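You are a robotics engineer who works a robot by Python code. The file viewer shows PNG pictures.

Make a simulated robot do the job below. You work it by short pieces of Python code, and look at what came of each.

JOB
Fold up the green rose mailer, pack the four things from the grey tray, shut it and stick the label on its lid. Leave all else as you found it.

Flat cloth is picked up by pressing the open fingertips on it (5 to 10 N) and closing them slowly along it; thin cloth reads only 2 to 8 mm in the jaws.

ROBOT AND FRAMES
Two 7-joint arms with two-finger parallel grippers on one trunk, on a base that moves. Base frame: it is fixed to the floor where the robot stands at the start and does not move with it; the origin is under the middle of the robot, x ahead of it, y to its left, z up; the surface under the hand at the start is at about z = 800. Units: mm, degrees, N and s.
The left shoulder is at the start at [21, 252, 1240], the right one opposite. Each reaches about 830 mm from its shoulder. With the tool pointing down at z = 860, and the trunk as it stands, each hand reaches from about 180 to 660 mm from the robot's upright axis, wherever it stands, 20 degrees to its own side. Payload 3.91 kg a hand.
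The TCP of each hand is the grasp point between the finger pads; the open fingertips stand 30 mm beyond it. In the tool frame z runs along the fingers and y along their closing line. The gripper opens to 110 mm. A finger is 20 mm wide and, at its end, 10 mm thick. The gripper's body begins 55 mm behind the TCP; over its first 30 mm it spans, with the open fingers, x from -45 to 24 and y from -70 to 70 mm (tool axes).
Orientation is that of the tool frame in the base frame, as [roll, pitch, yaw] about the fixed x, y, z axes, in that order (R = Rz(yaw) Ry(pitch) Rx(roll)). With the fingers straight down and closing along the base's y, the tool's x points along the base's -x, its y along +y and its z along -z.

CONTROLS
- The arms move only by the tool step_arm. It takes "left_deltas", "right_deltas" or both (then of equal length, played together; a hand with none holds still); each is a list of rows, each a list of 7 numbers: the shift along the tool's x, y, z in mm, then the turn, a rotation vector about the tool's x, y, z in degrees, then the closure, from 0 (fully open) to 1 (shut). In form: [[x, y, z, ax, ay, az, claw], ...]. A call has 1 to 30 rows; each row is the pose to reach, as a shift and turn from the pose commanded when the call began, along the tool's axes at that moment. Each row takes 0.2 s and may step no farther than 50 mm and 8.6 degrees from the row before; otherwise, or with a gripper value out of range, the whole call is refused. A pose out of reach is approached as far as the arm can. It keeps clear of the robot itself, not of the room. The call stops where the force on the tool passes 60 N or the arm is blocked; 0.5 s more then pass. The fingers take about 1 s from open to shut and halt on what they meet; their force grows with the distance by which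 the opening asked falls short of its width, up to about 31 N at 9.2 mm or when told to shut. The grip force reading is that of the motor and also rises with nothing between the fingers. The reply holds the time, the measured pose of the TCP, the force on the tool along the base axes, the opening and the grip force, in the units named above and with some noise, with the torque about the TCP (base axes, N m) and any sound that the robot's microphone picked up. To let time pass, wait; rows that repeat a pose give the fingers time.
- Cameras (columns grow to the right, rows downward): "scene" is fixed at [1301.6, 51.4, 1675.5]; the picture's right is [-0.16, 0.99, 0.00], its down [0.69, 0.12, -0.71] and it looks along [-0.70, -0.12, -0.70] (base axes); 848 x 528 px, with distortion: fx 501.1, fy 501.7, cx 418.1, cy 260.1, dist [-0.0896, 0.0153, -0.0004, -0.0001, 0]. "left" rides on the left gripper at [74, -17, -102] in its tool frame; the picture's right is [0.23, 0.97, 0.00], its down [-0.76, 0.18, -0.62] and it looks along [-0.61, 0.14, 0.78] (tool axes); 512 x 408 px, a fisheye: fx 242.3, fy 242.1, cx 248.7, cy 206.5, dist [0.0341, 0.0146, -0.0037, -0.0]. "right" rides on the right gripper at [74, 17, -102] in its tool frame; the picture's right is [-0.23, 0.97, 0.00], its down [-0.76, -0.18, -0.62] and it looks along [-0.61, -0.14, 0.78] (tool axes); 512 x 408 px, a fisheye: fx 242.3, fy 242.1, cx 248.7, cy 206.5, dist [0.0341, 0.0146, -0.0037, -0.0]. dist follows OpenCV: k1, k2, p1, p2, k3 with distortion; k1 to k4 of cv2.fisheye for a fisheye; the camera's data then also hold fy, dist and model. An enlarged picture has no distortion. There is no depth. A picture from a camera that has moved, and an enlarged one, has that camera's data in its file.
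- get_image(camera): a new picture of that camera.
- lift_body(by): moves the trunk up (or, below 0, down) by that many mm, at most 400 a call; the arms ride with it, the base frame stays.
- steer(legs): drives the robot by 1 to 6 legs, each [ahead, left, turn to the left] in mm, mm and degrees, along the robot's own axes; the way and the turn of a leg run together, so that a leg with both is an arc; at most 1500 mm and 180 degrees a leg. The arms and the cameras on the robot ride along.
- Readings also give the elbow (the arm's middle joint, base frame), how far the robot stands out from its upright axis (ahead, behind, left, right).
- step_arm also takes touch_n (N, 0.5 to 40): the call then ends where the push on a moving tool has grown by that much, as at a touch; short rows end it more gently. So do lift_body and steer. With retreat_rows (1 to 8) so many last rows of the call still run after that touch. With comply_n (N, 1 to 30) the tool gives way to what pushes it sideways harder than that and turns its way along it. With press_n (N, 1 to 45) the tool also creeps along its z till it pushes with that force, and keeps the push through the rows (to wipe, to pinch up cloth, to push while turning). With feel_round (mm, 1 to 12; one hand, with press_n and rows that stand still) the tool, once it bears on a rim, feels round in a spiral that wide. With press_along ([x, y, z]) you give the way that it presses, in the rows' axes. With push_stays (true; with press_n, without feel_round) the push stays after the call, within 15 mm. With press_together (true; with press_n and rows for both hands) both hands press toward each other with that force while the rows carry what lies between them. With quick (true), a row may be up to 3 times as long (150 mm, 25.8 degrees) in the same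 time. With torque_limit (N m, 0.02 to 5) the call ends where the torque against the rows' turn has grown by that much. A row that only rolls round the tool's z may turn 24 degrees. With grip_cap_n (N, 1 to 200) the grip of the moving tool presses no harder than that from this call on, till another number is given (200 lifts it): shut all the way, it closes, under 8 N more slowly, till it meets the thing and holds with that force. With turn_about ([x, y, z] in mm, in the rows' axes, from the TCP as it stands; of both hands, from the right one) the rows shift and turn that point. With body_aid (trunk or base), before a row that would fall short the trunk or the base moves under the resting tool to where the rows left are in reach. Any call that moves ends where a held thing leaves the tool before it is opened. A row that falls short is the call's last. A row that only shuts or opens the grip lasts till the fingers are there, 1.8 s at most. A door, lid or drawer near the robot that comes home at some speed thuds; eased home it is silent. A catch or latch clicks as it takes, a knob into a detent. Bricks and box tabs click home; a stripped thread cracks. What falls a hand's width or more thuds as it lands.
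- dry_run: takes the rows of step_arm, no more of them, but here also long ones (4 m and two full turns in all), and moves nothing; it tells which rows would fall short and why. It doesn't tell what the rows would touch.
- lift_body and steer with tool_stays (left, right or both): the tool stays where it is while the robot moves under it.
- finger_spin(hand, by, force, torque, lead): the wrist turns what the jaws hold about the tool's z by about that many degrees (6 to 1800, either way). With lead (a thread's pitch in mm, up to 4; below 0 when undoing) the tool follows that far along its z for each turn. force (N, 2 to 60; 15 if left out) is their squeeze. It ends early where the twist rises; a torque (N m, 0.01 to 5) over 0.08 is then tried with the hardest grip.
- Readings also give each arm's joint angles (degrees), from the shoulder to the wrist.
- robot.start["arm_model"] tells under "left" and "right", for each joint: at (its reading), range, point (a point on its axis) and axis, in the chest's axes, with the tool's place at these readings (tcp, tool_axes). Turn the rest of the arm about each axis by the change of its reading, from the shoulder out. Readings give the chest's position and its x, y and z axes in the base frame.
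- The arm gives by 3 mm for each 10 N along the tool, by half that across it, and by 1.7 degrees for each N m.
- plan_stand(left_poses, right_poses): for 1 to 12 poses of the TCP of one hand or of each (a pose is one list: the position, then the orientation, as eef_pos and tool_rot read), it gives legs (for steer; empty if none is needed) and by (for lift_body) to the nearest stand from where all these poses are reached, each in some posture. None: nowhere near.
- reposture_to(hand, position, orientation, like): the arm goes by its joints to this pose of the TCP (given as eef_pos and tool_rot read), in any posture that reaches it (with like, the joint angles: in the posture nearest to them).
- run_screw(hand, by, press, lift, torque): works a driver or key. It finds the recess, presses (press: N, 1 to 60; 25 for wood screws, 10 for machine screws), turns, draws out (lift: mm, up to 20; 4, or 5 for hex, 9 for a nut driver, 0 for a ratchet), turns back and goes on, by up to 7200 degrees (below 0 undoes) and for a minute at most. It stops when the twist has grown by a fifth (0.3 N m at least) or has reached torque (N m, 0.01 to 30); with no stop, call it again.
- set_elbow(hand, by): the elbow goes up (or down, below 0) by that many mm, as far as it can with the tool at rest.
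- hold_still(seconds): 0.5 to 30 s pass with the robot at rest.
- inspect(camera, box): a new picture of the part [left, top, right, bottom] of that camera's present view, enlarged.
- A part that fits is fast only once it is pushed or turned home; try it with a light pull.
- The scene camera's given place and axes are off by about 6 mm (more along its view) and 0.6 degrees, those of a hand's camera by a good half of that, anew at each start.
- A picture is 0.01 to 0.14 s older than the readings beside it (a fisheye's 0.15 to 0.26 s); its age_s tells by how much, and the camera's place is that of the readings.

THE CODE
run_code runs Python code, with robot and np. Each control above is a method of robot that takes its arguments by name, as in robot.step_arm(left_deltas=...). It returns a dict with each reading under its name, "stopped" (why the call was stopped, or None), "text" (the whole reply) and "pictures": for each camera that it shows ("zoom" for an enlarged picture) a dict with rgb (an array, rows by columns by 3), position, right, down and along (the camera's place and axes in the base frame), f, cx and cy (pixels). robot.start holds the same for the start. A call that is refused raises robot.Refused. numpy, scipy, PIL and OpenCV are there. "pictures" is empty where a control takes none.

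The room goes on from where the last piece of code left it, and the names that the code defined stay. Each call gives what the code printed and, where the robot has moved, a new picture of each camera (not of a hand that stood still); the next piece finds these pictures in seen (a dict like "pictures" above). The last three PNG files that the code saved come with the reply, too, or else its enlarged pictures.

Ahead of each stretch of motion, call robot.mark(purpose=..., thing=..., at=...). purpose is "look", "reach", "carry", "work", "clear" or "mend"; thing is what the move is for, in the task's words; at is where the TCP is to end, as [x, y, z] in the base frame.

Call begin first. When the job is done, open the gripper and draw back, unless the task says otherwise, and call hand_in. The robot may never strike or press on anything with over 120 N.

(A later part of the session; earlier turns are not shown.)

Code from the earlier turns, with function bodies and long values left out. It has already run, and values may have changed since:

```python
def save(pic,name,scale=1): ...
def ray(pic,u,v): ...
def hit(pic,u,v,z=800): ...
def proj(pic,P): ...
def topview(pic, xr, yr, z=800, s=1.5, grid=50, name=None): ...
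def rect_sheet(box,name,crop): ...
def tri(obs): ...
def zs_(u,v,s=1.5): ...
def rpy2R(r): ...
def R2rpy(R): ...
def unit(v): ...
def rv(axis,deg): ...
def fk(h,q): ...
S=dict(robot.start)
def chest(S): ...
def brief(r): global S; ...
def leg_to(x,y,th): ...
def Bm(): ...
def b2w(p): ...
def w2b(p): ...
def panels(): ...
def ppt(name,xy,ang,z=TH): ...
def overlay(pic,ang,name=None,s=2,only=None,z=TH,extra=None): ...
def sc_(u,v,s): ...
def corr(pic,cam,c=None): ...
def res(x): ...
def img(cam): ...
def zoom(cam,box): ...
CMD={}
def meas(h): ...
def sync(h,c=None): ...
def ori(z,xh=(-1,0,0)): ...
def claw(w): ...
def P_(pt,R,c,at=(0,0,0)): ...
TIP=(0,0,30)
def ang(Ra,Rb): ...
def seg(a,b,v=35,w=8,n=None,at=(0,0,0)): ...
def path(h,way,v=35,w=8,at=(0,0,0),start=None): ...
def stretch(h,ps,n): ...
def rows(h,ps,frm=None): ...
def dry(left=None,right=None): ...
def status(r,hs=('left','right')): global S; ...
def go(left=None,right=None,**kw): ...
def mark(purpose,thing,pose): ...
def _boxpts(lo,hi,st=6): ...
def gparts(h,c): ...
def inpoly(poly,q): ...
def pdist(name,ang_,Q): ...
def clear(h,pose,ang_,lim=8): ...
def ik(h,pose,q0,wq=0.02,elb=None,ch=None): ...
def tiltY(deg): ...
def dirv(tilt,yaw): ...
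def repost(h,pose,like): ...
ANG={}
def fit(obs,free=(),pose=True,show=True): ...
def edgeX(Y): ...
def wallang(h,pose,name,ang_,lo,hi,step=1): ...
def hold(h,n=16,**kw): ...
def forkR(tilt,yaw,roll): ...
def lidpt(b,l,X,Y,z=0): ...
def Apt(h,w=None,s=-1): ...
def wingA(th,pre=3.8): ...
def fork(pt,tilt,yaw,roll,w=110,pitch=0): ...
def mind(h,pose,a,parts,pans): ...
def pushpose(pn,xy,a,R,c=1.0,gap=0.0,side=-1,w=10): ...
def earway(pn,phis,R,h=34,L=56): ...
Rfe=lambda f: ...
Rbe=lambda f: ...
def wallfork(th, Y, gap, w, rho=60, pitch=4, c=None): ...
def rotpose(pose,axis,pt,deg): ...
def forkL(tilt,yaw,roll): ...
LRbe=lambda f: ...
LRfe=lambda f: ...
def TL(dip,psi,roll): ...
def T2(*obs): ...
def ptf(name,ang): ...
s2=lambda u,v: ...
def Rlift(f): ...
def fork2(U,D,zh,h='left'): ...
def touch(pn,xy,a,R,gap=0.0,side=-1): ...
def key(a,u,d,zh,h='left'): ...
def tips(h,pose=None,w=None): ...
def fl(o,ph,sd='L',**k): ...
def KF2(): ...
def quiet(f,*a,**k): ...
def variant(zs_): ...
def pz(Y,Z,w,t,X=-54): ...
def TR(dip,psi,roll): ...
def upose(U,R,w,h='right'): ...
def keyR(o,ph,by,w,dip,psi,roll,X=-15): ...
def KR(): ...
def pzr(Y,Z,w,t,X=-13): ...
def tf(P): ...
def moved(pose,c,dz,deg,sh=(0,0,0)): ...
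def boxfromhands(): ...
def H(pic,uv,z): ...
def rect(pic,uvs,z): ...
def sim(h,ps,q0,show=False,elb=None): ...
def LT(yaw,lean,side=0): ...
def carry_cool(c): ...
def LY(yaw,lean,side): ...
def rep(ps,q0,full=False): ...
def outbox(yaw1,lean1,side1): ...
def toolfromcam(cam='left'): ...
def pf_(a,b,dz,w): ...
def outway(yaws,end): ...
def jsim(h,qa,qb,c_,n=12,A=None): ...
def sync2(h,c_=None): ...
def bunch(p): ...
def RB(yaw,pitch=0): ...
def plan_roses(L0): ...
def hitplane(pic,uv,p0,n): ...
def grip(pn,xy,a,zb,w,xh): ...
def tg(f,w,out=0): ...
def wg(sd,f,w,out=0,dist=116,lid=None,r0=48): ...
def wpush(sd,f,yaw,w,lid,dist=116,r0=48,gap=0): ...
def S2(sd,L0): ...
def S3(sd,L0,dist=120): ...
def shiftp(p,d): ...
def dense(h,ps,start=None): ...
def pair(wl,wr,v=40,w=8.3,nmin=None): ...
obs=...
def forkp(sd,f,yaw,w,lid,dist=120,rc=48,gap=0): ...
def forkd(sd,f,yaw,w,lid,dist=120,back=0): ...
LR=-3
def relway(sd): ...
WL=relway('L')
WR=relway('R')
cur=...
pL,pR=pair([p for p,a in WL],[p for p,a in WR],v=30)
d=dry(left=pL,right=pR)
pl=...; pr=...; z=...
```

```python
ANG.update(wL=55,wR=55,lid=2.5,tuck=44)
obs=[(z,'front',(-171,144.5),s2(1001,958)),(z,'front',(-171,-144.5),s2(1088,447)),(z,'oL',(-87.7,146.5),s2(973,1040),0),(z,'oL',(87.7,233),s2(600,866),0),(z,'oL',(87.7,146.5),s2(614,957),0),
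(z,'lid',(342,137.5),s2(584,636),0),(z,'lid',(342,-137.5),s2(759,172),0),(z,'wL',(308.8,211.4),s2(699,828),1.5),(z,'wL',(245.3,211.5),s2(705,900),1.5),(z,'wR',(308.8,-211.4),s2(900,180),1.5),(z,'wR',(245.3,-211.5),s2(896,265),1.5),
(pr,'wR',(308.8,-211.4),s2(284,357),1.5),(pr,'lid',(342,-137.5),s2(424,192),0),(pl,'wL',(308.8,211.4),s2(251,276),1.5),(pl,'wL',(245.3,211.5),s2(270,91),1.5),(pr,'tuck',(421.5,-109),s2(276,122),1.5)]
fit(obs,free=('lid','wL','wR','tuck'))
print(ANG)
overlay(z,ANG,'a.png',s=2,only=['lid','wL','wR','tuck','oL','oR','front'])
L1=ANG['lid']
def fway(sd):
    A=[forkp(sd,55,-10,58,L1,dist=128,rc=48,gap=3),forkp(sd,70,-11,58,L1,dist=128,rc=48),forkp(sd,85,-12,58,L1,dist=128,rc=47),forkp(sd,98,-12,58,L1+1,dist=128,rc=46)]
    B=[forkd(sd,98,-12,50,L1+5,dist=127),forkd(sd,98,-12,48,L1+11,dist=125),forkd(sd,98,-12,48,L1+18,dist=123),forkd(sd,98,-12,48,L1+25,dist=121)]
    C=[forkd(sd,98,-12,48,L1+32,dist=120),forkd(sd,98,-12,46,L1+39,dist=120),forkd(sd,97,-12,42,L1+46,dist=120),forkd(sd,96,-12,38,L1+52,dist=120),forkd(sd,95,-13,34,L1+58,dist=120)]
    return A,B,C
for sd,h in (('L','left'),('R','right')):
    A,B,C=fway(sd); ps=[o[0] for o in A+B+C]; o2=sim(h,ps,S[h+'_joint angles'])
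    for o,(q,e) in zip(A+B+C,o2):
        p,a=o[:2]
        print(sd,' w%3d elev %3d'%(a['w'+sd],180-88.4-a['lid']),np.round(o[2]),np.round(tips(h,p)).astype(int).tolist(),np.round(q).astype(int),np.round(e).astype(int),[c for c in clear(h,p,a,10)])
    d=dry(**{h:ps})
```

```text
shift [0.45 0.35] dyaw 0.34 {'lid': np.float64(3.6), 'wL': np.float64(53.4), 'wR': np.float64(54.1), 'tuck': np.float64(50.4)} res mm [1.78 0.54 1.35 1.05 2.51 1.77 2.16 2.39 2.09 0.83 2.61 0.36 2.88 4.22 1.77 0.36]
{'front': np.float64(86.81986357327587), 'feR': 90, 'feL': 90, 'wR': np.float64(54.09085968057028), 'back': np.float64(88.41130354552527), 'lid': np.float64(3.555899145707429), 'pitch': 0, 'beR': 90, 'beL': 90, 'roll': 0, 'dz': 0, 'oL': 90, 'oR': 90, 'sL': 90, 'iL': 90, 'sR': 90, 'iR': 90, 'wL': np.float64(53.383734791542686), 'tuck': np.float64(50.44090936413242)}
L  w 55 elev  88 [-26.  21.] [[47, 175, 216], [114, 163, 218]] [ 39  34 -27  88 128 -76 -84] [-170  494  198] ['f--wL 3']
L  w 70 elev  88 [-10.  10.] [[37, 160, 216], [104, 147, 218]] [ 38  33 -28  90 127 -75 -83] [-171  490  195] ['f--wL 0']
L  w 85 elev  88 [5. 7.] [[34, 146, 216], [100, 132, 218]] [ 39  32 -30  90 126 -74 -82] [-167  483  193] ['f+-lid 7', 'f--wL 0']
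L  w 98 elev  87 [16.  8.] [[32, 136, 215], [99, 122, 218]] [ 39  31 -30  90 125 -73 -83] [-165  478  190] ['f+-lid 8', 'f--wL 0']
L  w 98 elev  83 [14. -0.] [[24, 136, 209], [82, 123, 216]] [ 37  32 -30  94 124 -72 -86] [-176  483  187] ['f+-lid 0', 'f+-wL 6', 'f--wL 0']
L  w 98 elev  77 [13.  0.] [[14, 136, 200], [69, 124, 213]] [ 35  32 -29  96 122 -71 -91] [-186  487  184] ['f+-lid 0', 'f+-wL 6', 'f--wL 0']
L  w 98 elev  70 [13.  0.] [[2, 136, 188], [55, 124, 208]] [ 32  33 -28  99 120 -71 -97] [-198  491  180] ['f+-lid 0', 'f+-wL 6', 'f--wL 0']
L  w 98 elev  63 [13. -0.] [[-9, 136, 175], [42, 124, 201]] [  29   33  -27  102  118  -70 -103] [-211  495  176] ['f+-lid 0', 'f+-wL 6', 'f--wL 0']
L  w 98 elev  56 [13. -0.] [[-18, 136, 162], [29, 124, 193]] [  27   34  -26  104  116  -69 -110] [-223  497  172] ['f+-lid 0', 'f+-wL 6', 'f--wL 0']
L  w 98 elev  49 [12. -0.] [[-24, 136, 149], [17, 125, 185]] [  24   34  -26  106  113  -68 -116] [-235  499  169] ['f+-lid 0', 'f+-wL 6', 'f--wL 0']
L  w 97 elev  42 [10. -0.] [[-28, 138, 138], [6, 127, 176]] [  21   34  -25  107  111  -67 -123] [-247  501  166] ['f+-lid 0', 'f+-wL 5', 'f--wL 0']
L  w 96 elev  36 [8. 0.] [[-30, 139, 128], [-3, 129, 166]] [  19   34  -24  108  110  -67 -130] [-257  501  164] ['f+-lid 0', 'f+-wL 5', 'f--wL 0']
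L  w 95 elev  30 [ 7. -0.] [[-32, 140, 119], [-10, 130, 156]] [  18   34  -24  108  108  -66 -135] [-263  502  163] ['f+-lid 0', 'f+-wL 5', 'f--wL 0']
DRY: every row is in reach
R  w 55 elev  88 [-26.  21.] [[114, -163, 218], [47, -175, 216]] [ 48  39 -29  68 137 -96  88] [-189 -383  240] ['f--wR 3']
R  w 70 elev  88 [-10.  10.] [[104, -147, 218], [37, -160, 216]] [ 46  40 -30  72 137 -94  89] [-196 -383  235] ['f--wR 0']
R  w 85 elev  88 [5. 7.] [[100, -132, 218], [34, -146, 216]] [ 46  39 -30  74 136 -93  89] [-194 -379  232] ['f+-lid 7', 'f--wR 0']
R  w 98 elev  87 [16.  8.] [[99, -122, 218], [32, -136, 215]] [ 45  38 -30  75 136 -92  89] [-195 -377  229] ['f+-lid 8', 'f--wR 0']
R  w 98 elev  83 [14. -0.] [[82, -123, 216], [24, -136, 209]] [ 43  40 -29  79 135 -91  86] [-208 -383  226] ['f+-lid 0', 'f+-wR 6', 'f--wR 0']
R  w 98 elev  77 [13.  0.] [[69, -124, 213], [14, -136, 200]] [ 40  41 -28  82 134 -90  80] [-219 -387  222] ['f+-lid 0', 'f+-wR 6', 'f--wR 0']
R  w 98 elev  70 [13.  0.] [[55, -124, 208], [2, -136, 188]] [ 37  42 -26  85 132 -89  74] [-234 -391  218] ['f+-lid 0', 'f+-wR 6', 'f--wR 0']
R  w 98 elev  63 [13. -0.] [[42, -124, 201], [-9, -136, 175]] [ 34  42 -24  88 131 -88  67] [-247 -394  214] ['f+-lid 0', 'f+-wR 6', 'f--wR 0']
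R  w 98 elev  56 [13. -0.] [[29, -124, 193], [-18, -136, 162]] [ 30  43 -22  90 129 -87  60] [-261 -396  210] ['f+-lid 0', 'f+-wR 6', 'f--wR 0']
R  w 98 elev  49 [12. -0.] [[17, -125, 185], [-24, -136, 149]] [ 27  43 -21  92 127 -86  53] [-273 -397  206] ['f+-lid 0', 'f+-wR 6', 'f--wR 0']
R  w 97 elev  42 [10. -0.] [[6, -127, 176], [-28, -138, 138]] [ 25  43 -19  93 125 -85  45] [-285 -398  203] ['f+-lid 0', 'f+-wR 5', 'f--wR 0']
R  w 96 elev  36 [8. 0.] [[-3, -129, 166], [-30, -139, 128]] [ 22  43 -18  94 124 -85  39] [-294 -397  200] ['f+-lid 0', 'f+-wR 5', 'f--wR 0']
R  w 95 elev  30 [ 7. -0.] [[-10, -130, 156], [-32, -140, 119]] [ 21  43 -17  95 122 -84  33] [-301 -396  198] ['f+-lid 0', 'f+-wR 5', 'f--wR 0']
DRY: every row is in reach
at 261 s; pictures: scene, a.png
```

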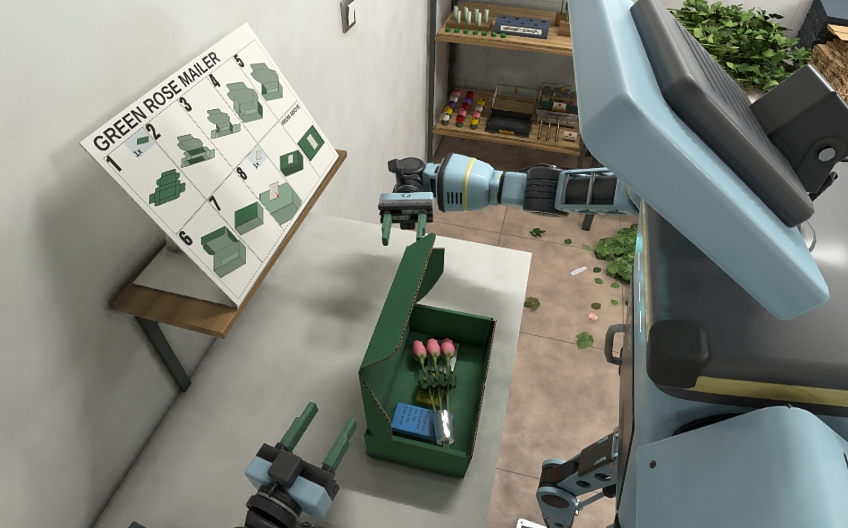

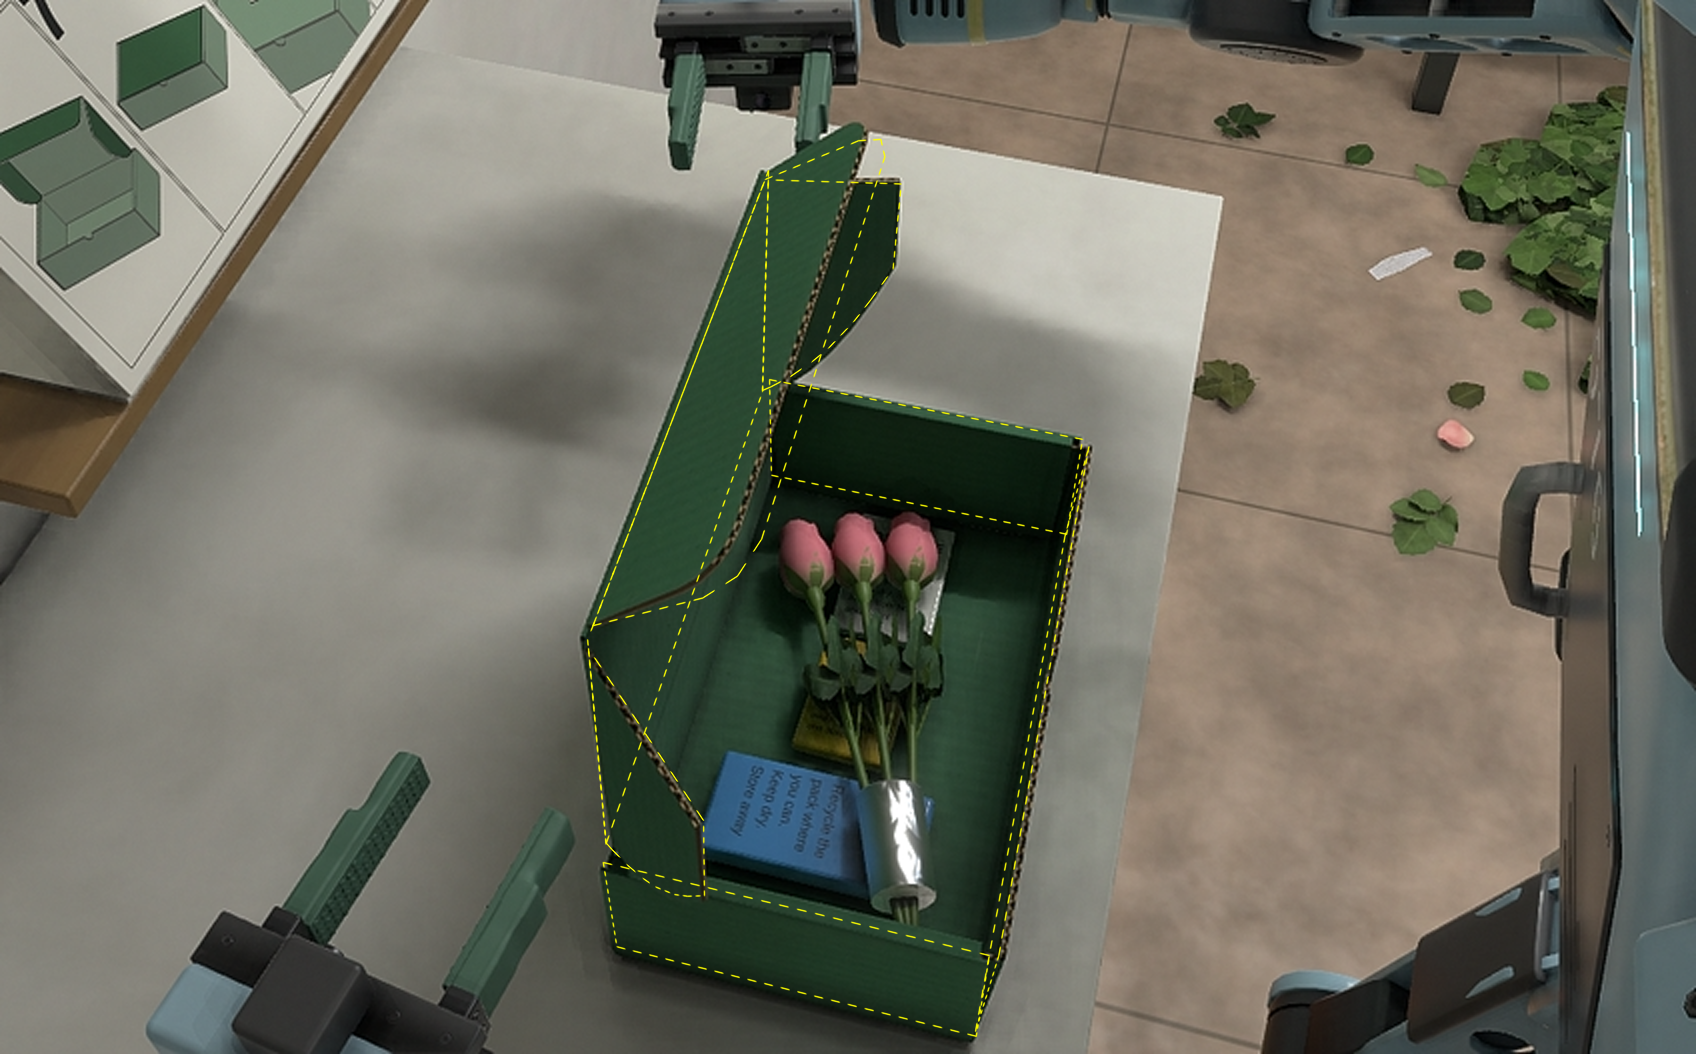

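```python
ANG['tuck']=43
def fway(sd):
    A=[forkp(sd,55,-10,60,L1,dist=128,rc=48,gap=3),forkp(sd,70,-11,62,L1,dist=128,rc=48),forkp(sd,85,-12,62,L1,dist=128,rc=47),forkp(sd,98,-12,60,L1+1,dist=128,rc=46)]
    B=[forkd(sd,98,-12,52,L1+5,dist=127),forkd(sd,98.5,-12,48,L1+11,dist=125),forkd(sd,98.5,-12,48,L1+18,dist=123),forkd(sd,98.5,-12,48,L1+23,dist=121)]
    return A,B
wl=[o[0] for o in sum(fway('L'),[])]; wr=[o[0] for o in sum(fway('R'),[])]
CMD['left']=shiftp(CMD['left'],(0,-0.5,-2))
pL,pR=pair(wl,wr,v=22,nmin=[2,1,1,1,2,2,2,2])
mark('work','push the wings in and swing the mailer lid down',wl[-1])
r=go(left=pL,right=pR)
a={**ANG,'wL':98,'wR':98,'lid':L1+23}
z=zoom('scene',[300,200,560,480]); overlay(z,a,'a.png',s=2,only=['lid','wL','wR','tuck','oL','oR','front'])
pl=img('left'); pr=img('right'); overlay(pl,a,'b.png',only=['lid','wL','tuck','oL']); overlay(pr,a,'c.png',only=['lid','wR','tuck','oR','front'])
```

```text
t=263.7 stopped: None {"left joints allow a turn about the tool's z of": [70.0, -300.0], "right joints allow a turn about the tool's z of": [120.0, -250.0], 'stops so far': 3}
   left tcp(box) [ 26.84 157.41 193.5 ] tip [ 21.18 128.06 191.01] F(box) [0.69 2.37 1.9 ] w 48.1 g 1.0 dev [ 1.   -1.59  0.39] 0.3 q [  30.   33.  -28.  101.  119.  -70. -102.]
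   right tcp(box) [  26.85 -160.73  194.1 ] tip [  21.33 -131.37  191.4 ] F(box) [-0.11 -2.12  0.2 ] w 47.9 g 0.8 dev [ 1.01 -1.72  0.99] 0.3 q [ 35.  43. -26.  87. 132. -88.  68.]
at 264 s; pictures: scene, right, left, a.png, b.png, c.png
```

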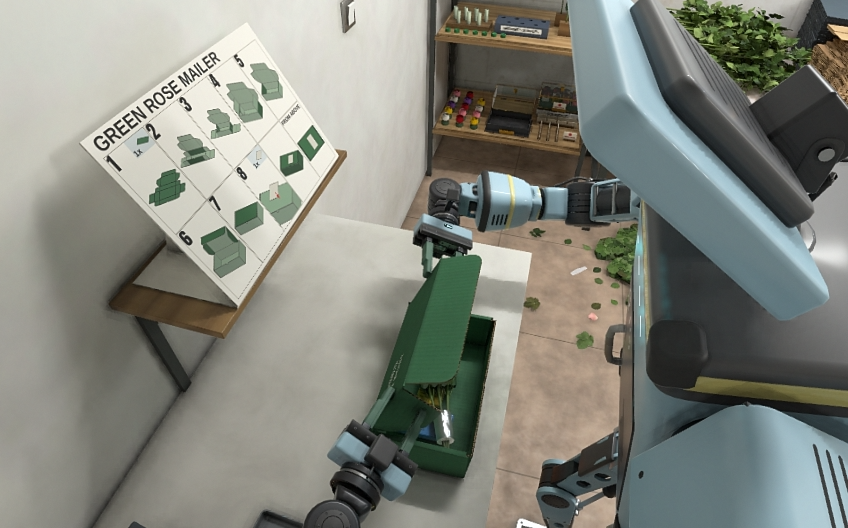

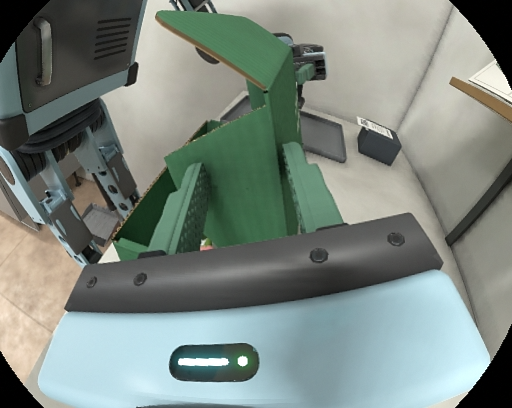

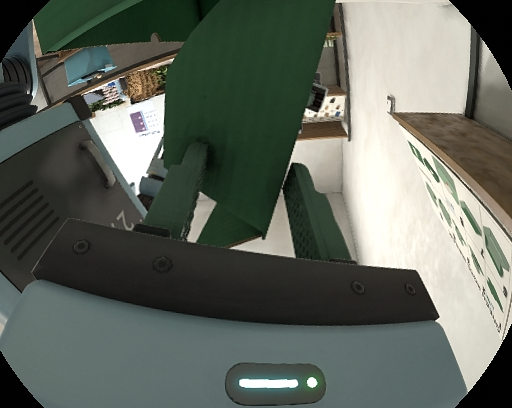

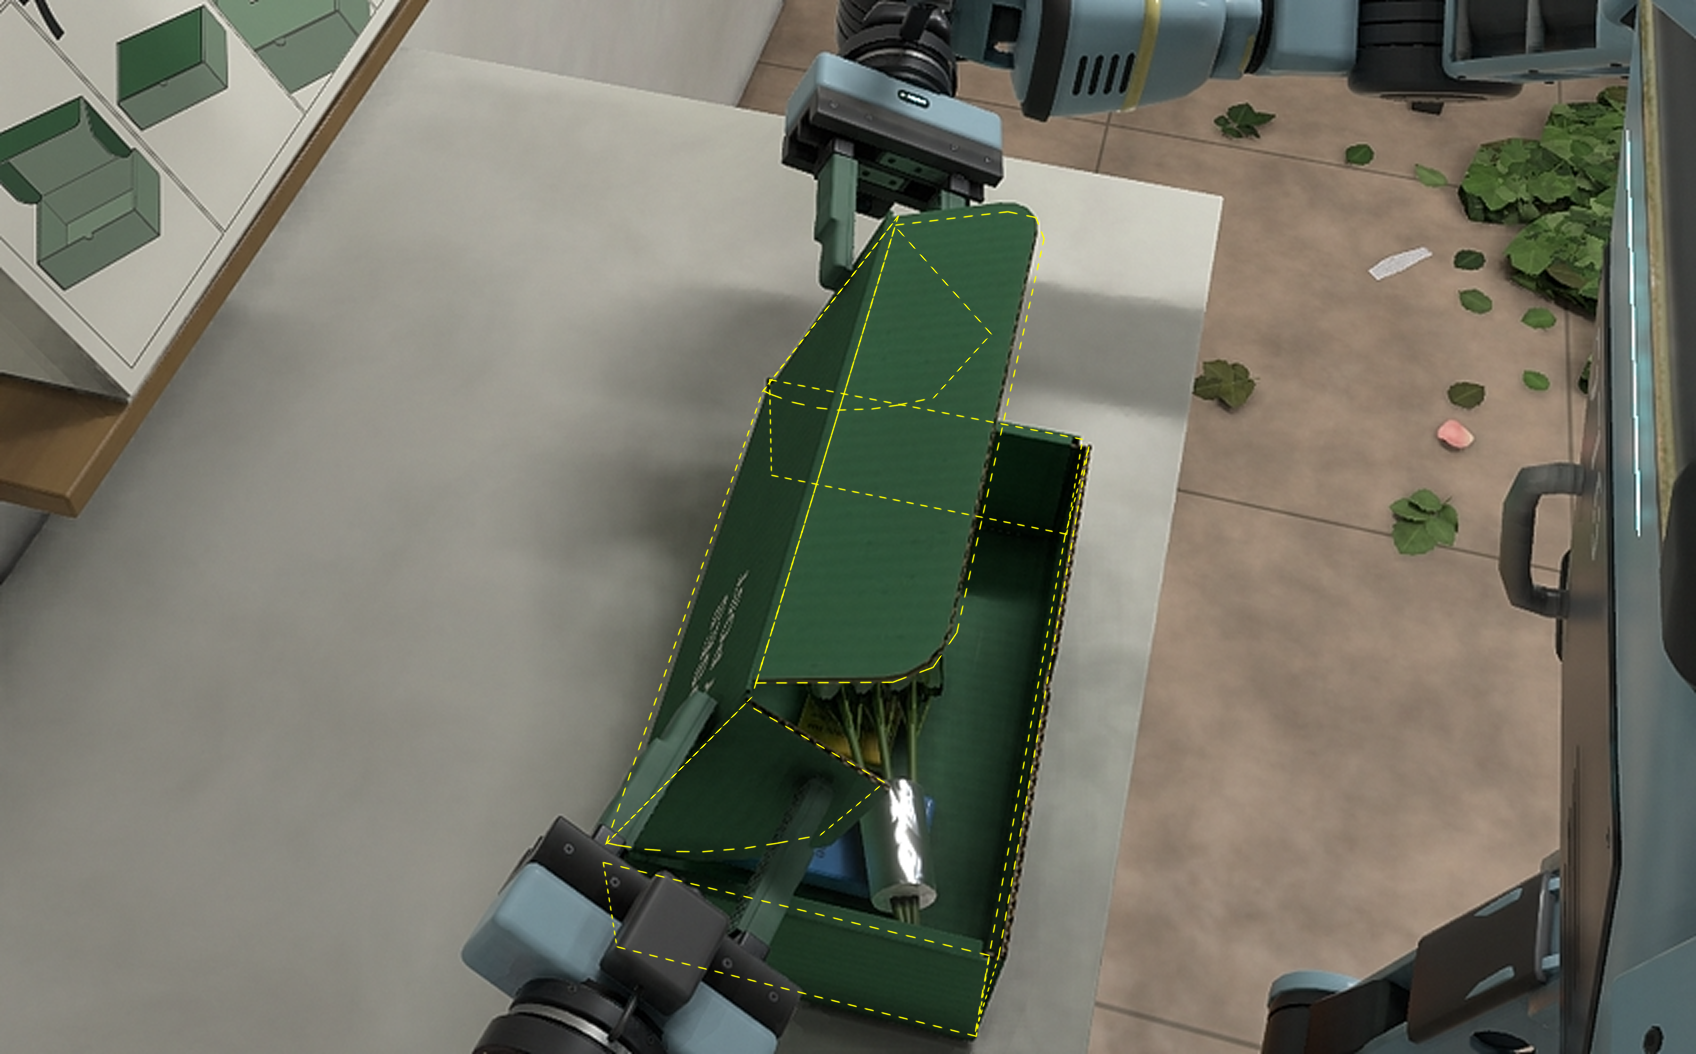

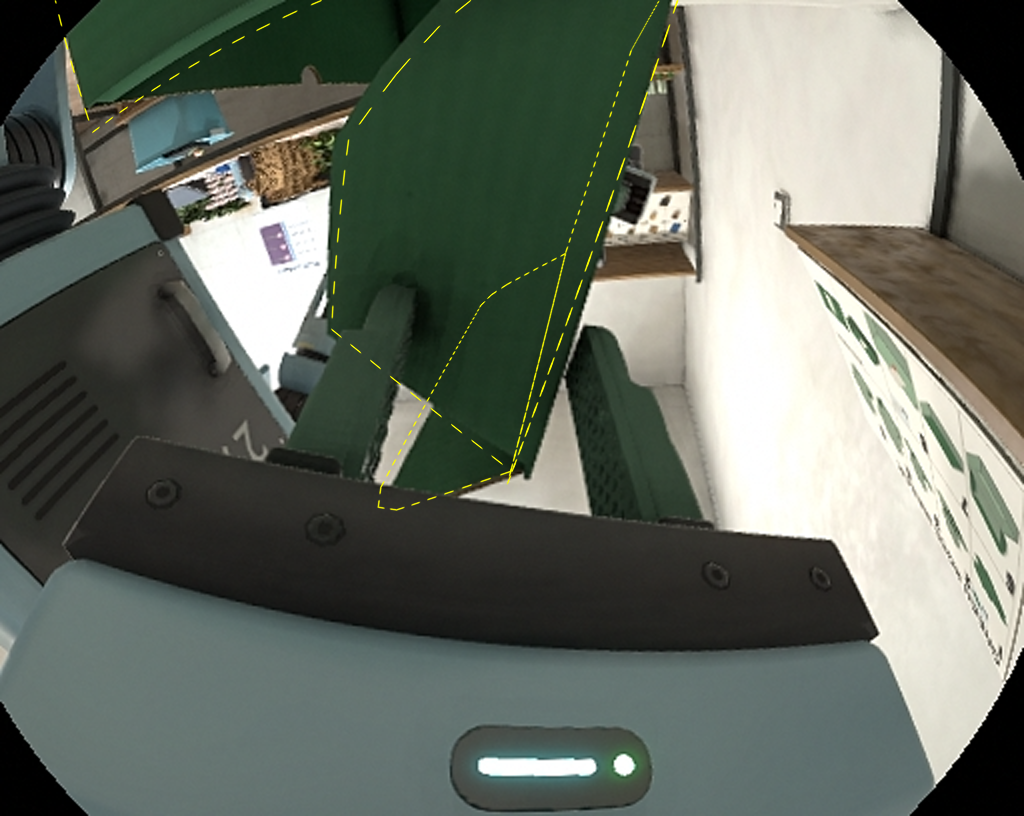

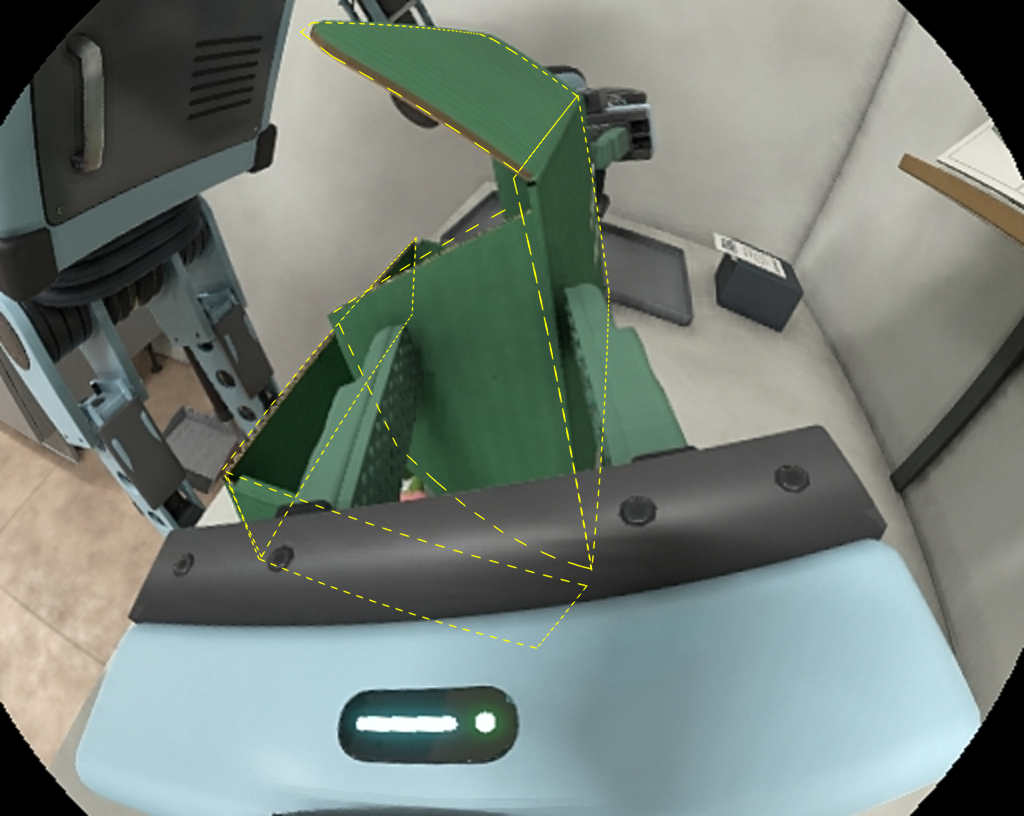

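```python
def fC(sd): return [forkd(sd,98.5,-12,48,32,dist=120),forkd(sd,98.5,-12,47,38,dist=120),forkd(sd,98,-12,45,44,dist=120),forkd(sd,97,-12,43,50,dist=120),forkd(sd,96,-13,41,56,dist=120)]
wl=[shiftp(o[0],(0,1.0,0)) for o in fC('L')]; wr=[shiftp(o[0],(0,3.0,0)) for o in fC('R')]
pL,pR=pair(wl,wr,v=22,nmin=[2,2,2,2,2])
mark('work','swing the mailer lid down, wings inside the side walls',wl[-1])
r=go(left=pL,right=pR)
a={**ANG,'wL':96,'wR':96,'lid':56}
z=zoom('scene',[300,200,560,480]); overlay(z,a,'a.png',s=2,only=['lid','wL','wR','tuck','oL','oR','front'])
pl=img('left'); pr=img('right'); overlay(pl,a,'b.png',only=['lid','wL','tuck','oL']); overlay(pr,a,'c.png',only=['lid','wR','tuck','oR','front'])
```

```text
t=266.5 stopped: None {"left joints allow a turn about the tool's z of": [40.0, -340.0], "right joints allow a turn about the tool's z of": [150.0, -220.0], 'stops so far': 3}
   left tcp(box) [-12.27 162.24 150.3 ] tip [-16.24 133.01 144.83] F(box) [-0.3   2.18  1.2 ] w 41.9 g 1.3 dev [ 1.46 -0.7  -0.64] 0.2 q [  20.   34.  -25.  108.  109.  -67. -129.]
   right tcp(box) [ -12.71 -159.76  152.5 ] tip [ -16.53 -130.52  146.96] F(box) [ 1.16 -2.81  1.6 ] w 42.5 g 1.3 dev [ 1.03 -0.82  1.56] 0.3 q [ 23.  43. -19.  95. 123. -84.  39.]
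at 266 s; pictures: scene, right, left, a.png, b.png, c.png
```

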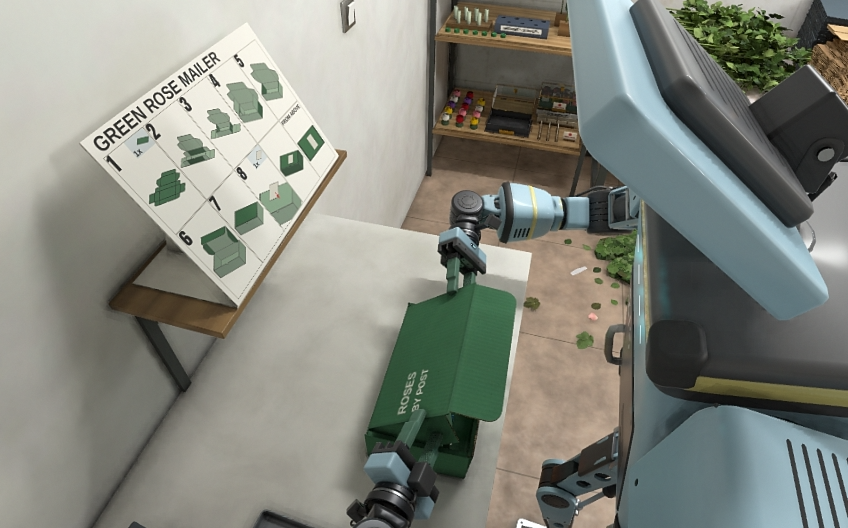

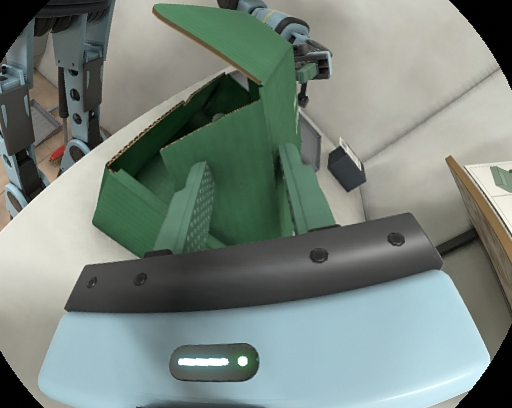

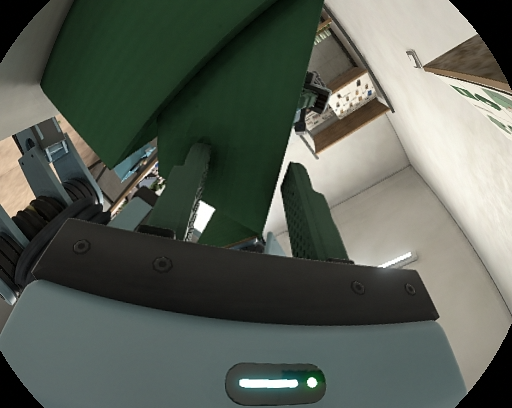

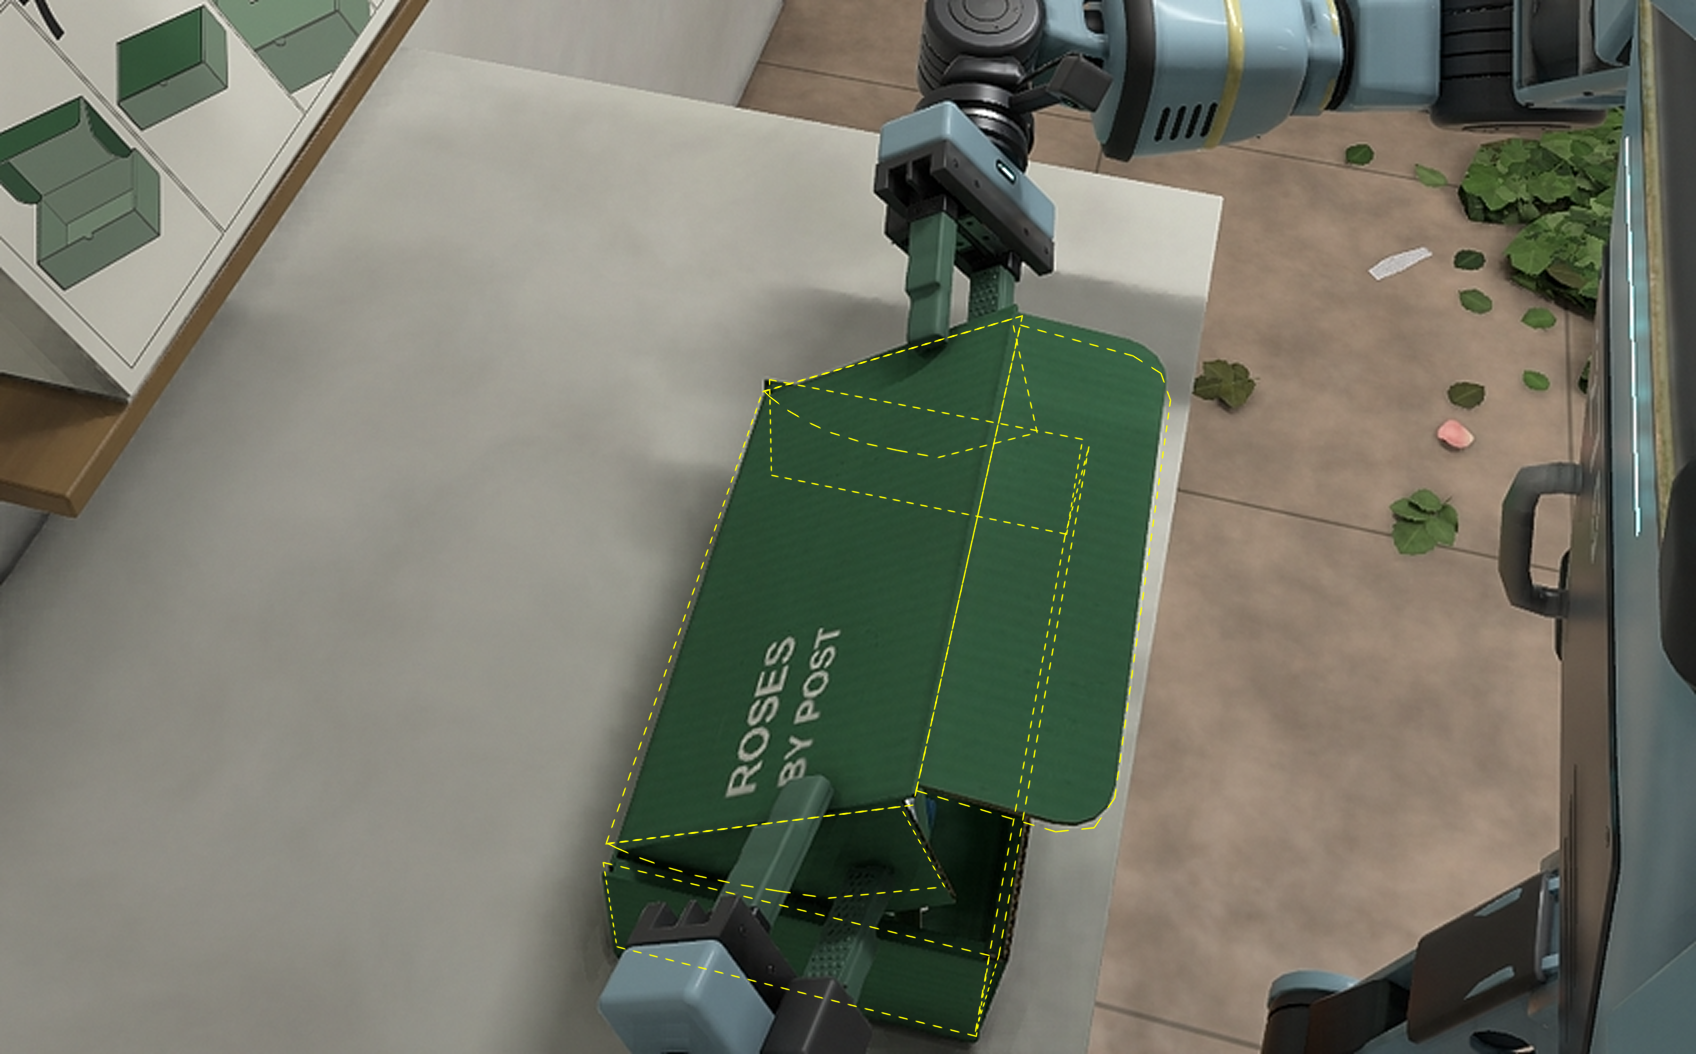

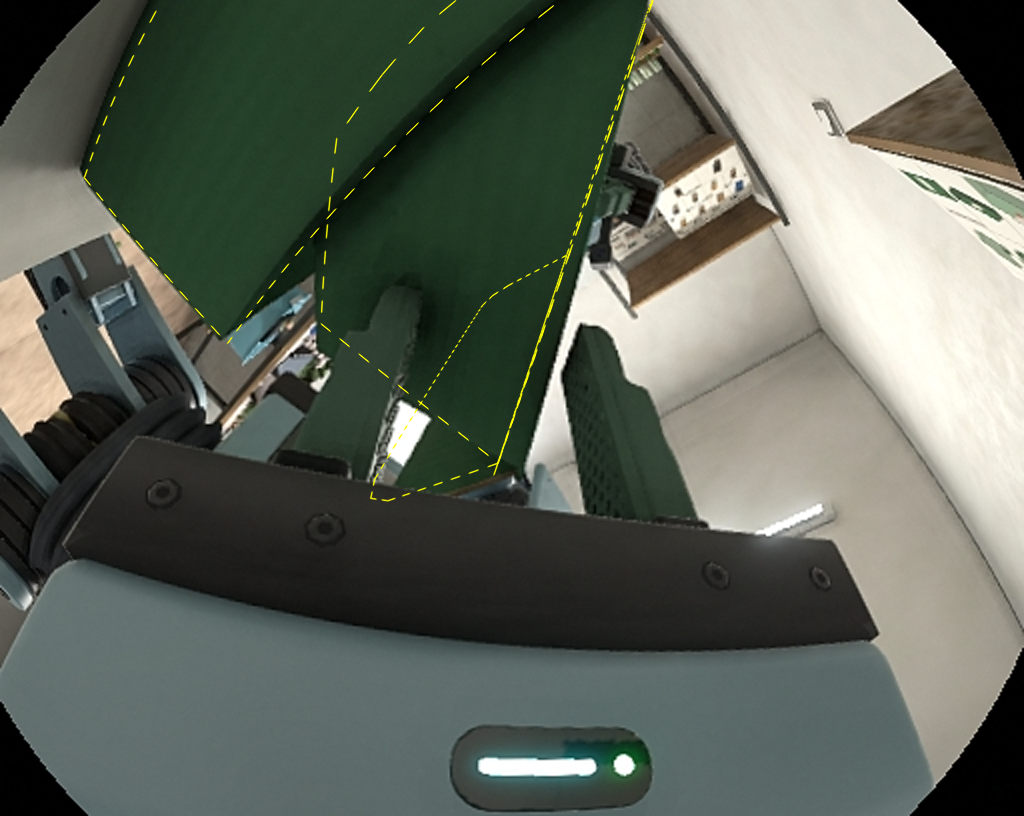

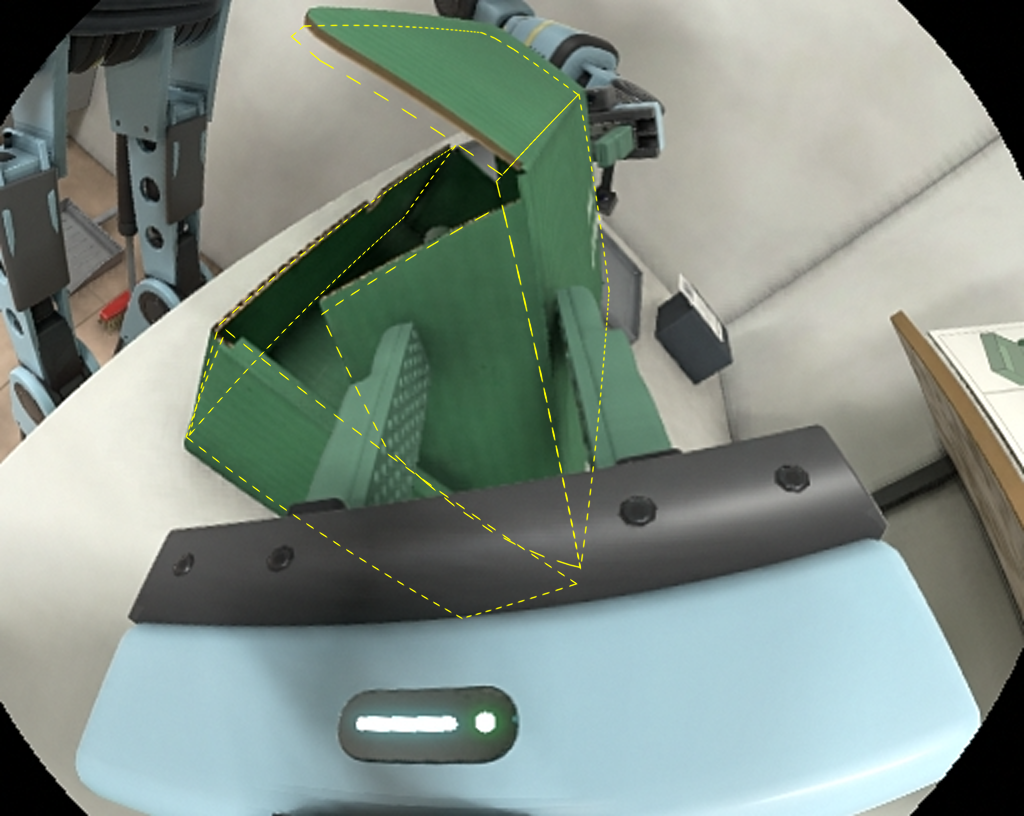

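```python
z2=zoom('scene',[350,270,540,490]); save(z2,'a.png',2); save(pl,'b.png',2); save(pr,'c.png',2); print(z2['rgb'].shape)
```

```text
(527, 848, 3)
at 266 s; pictures: a.png, b.png, c.png
```

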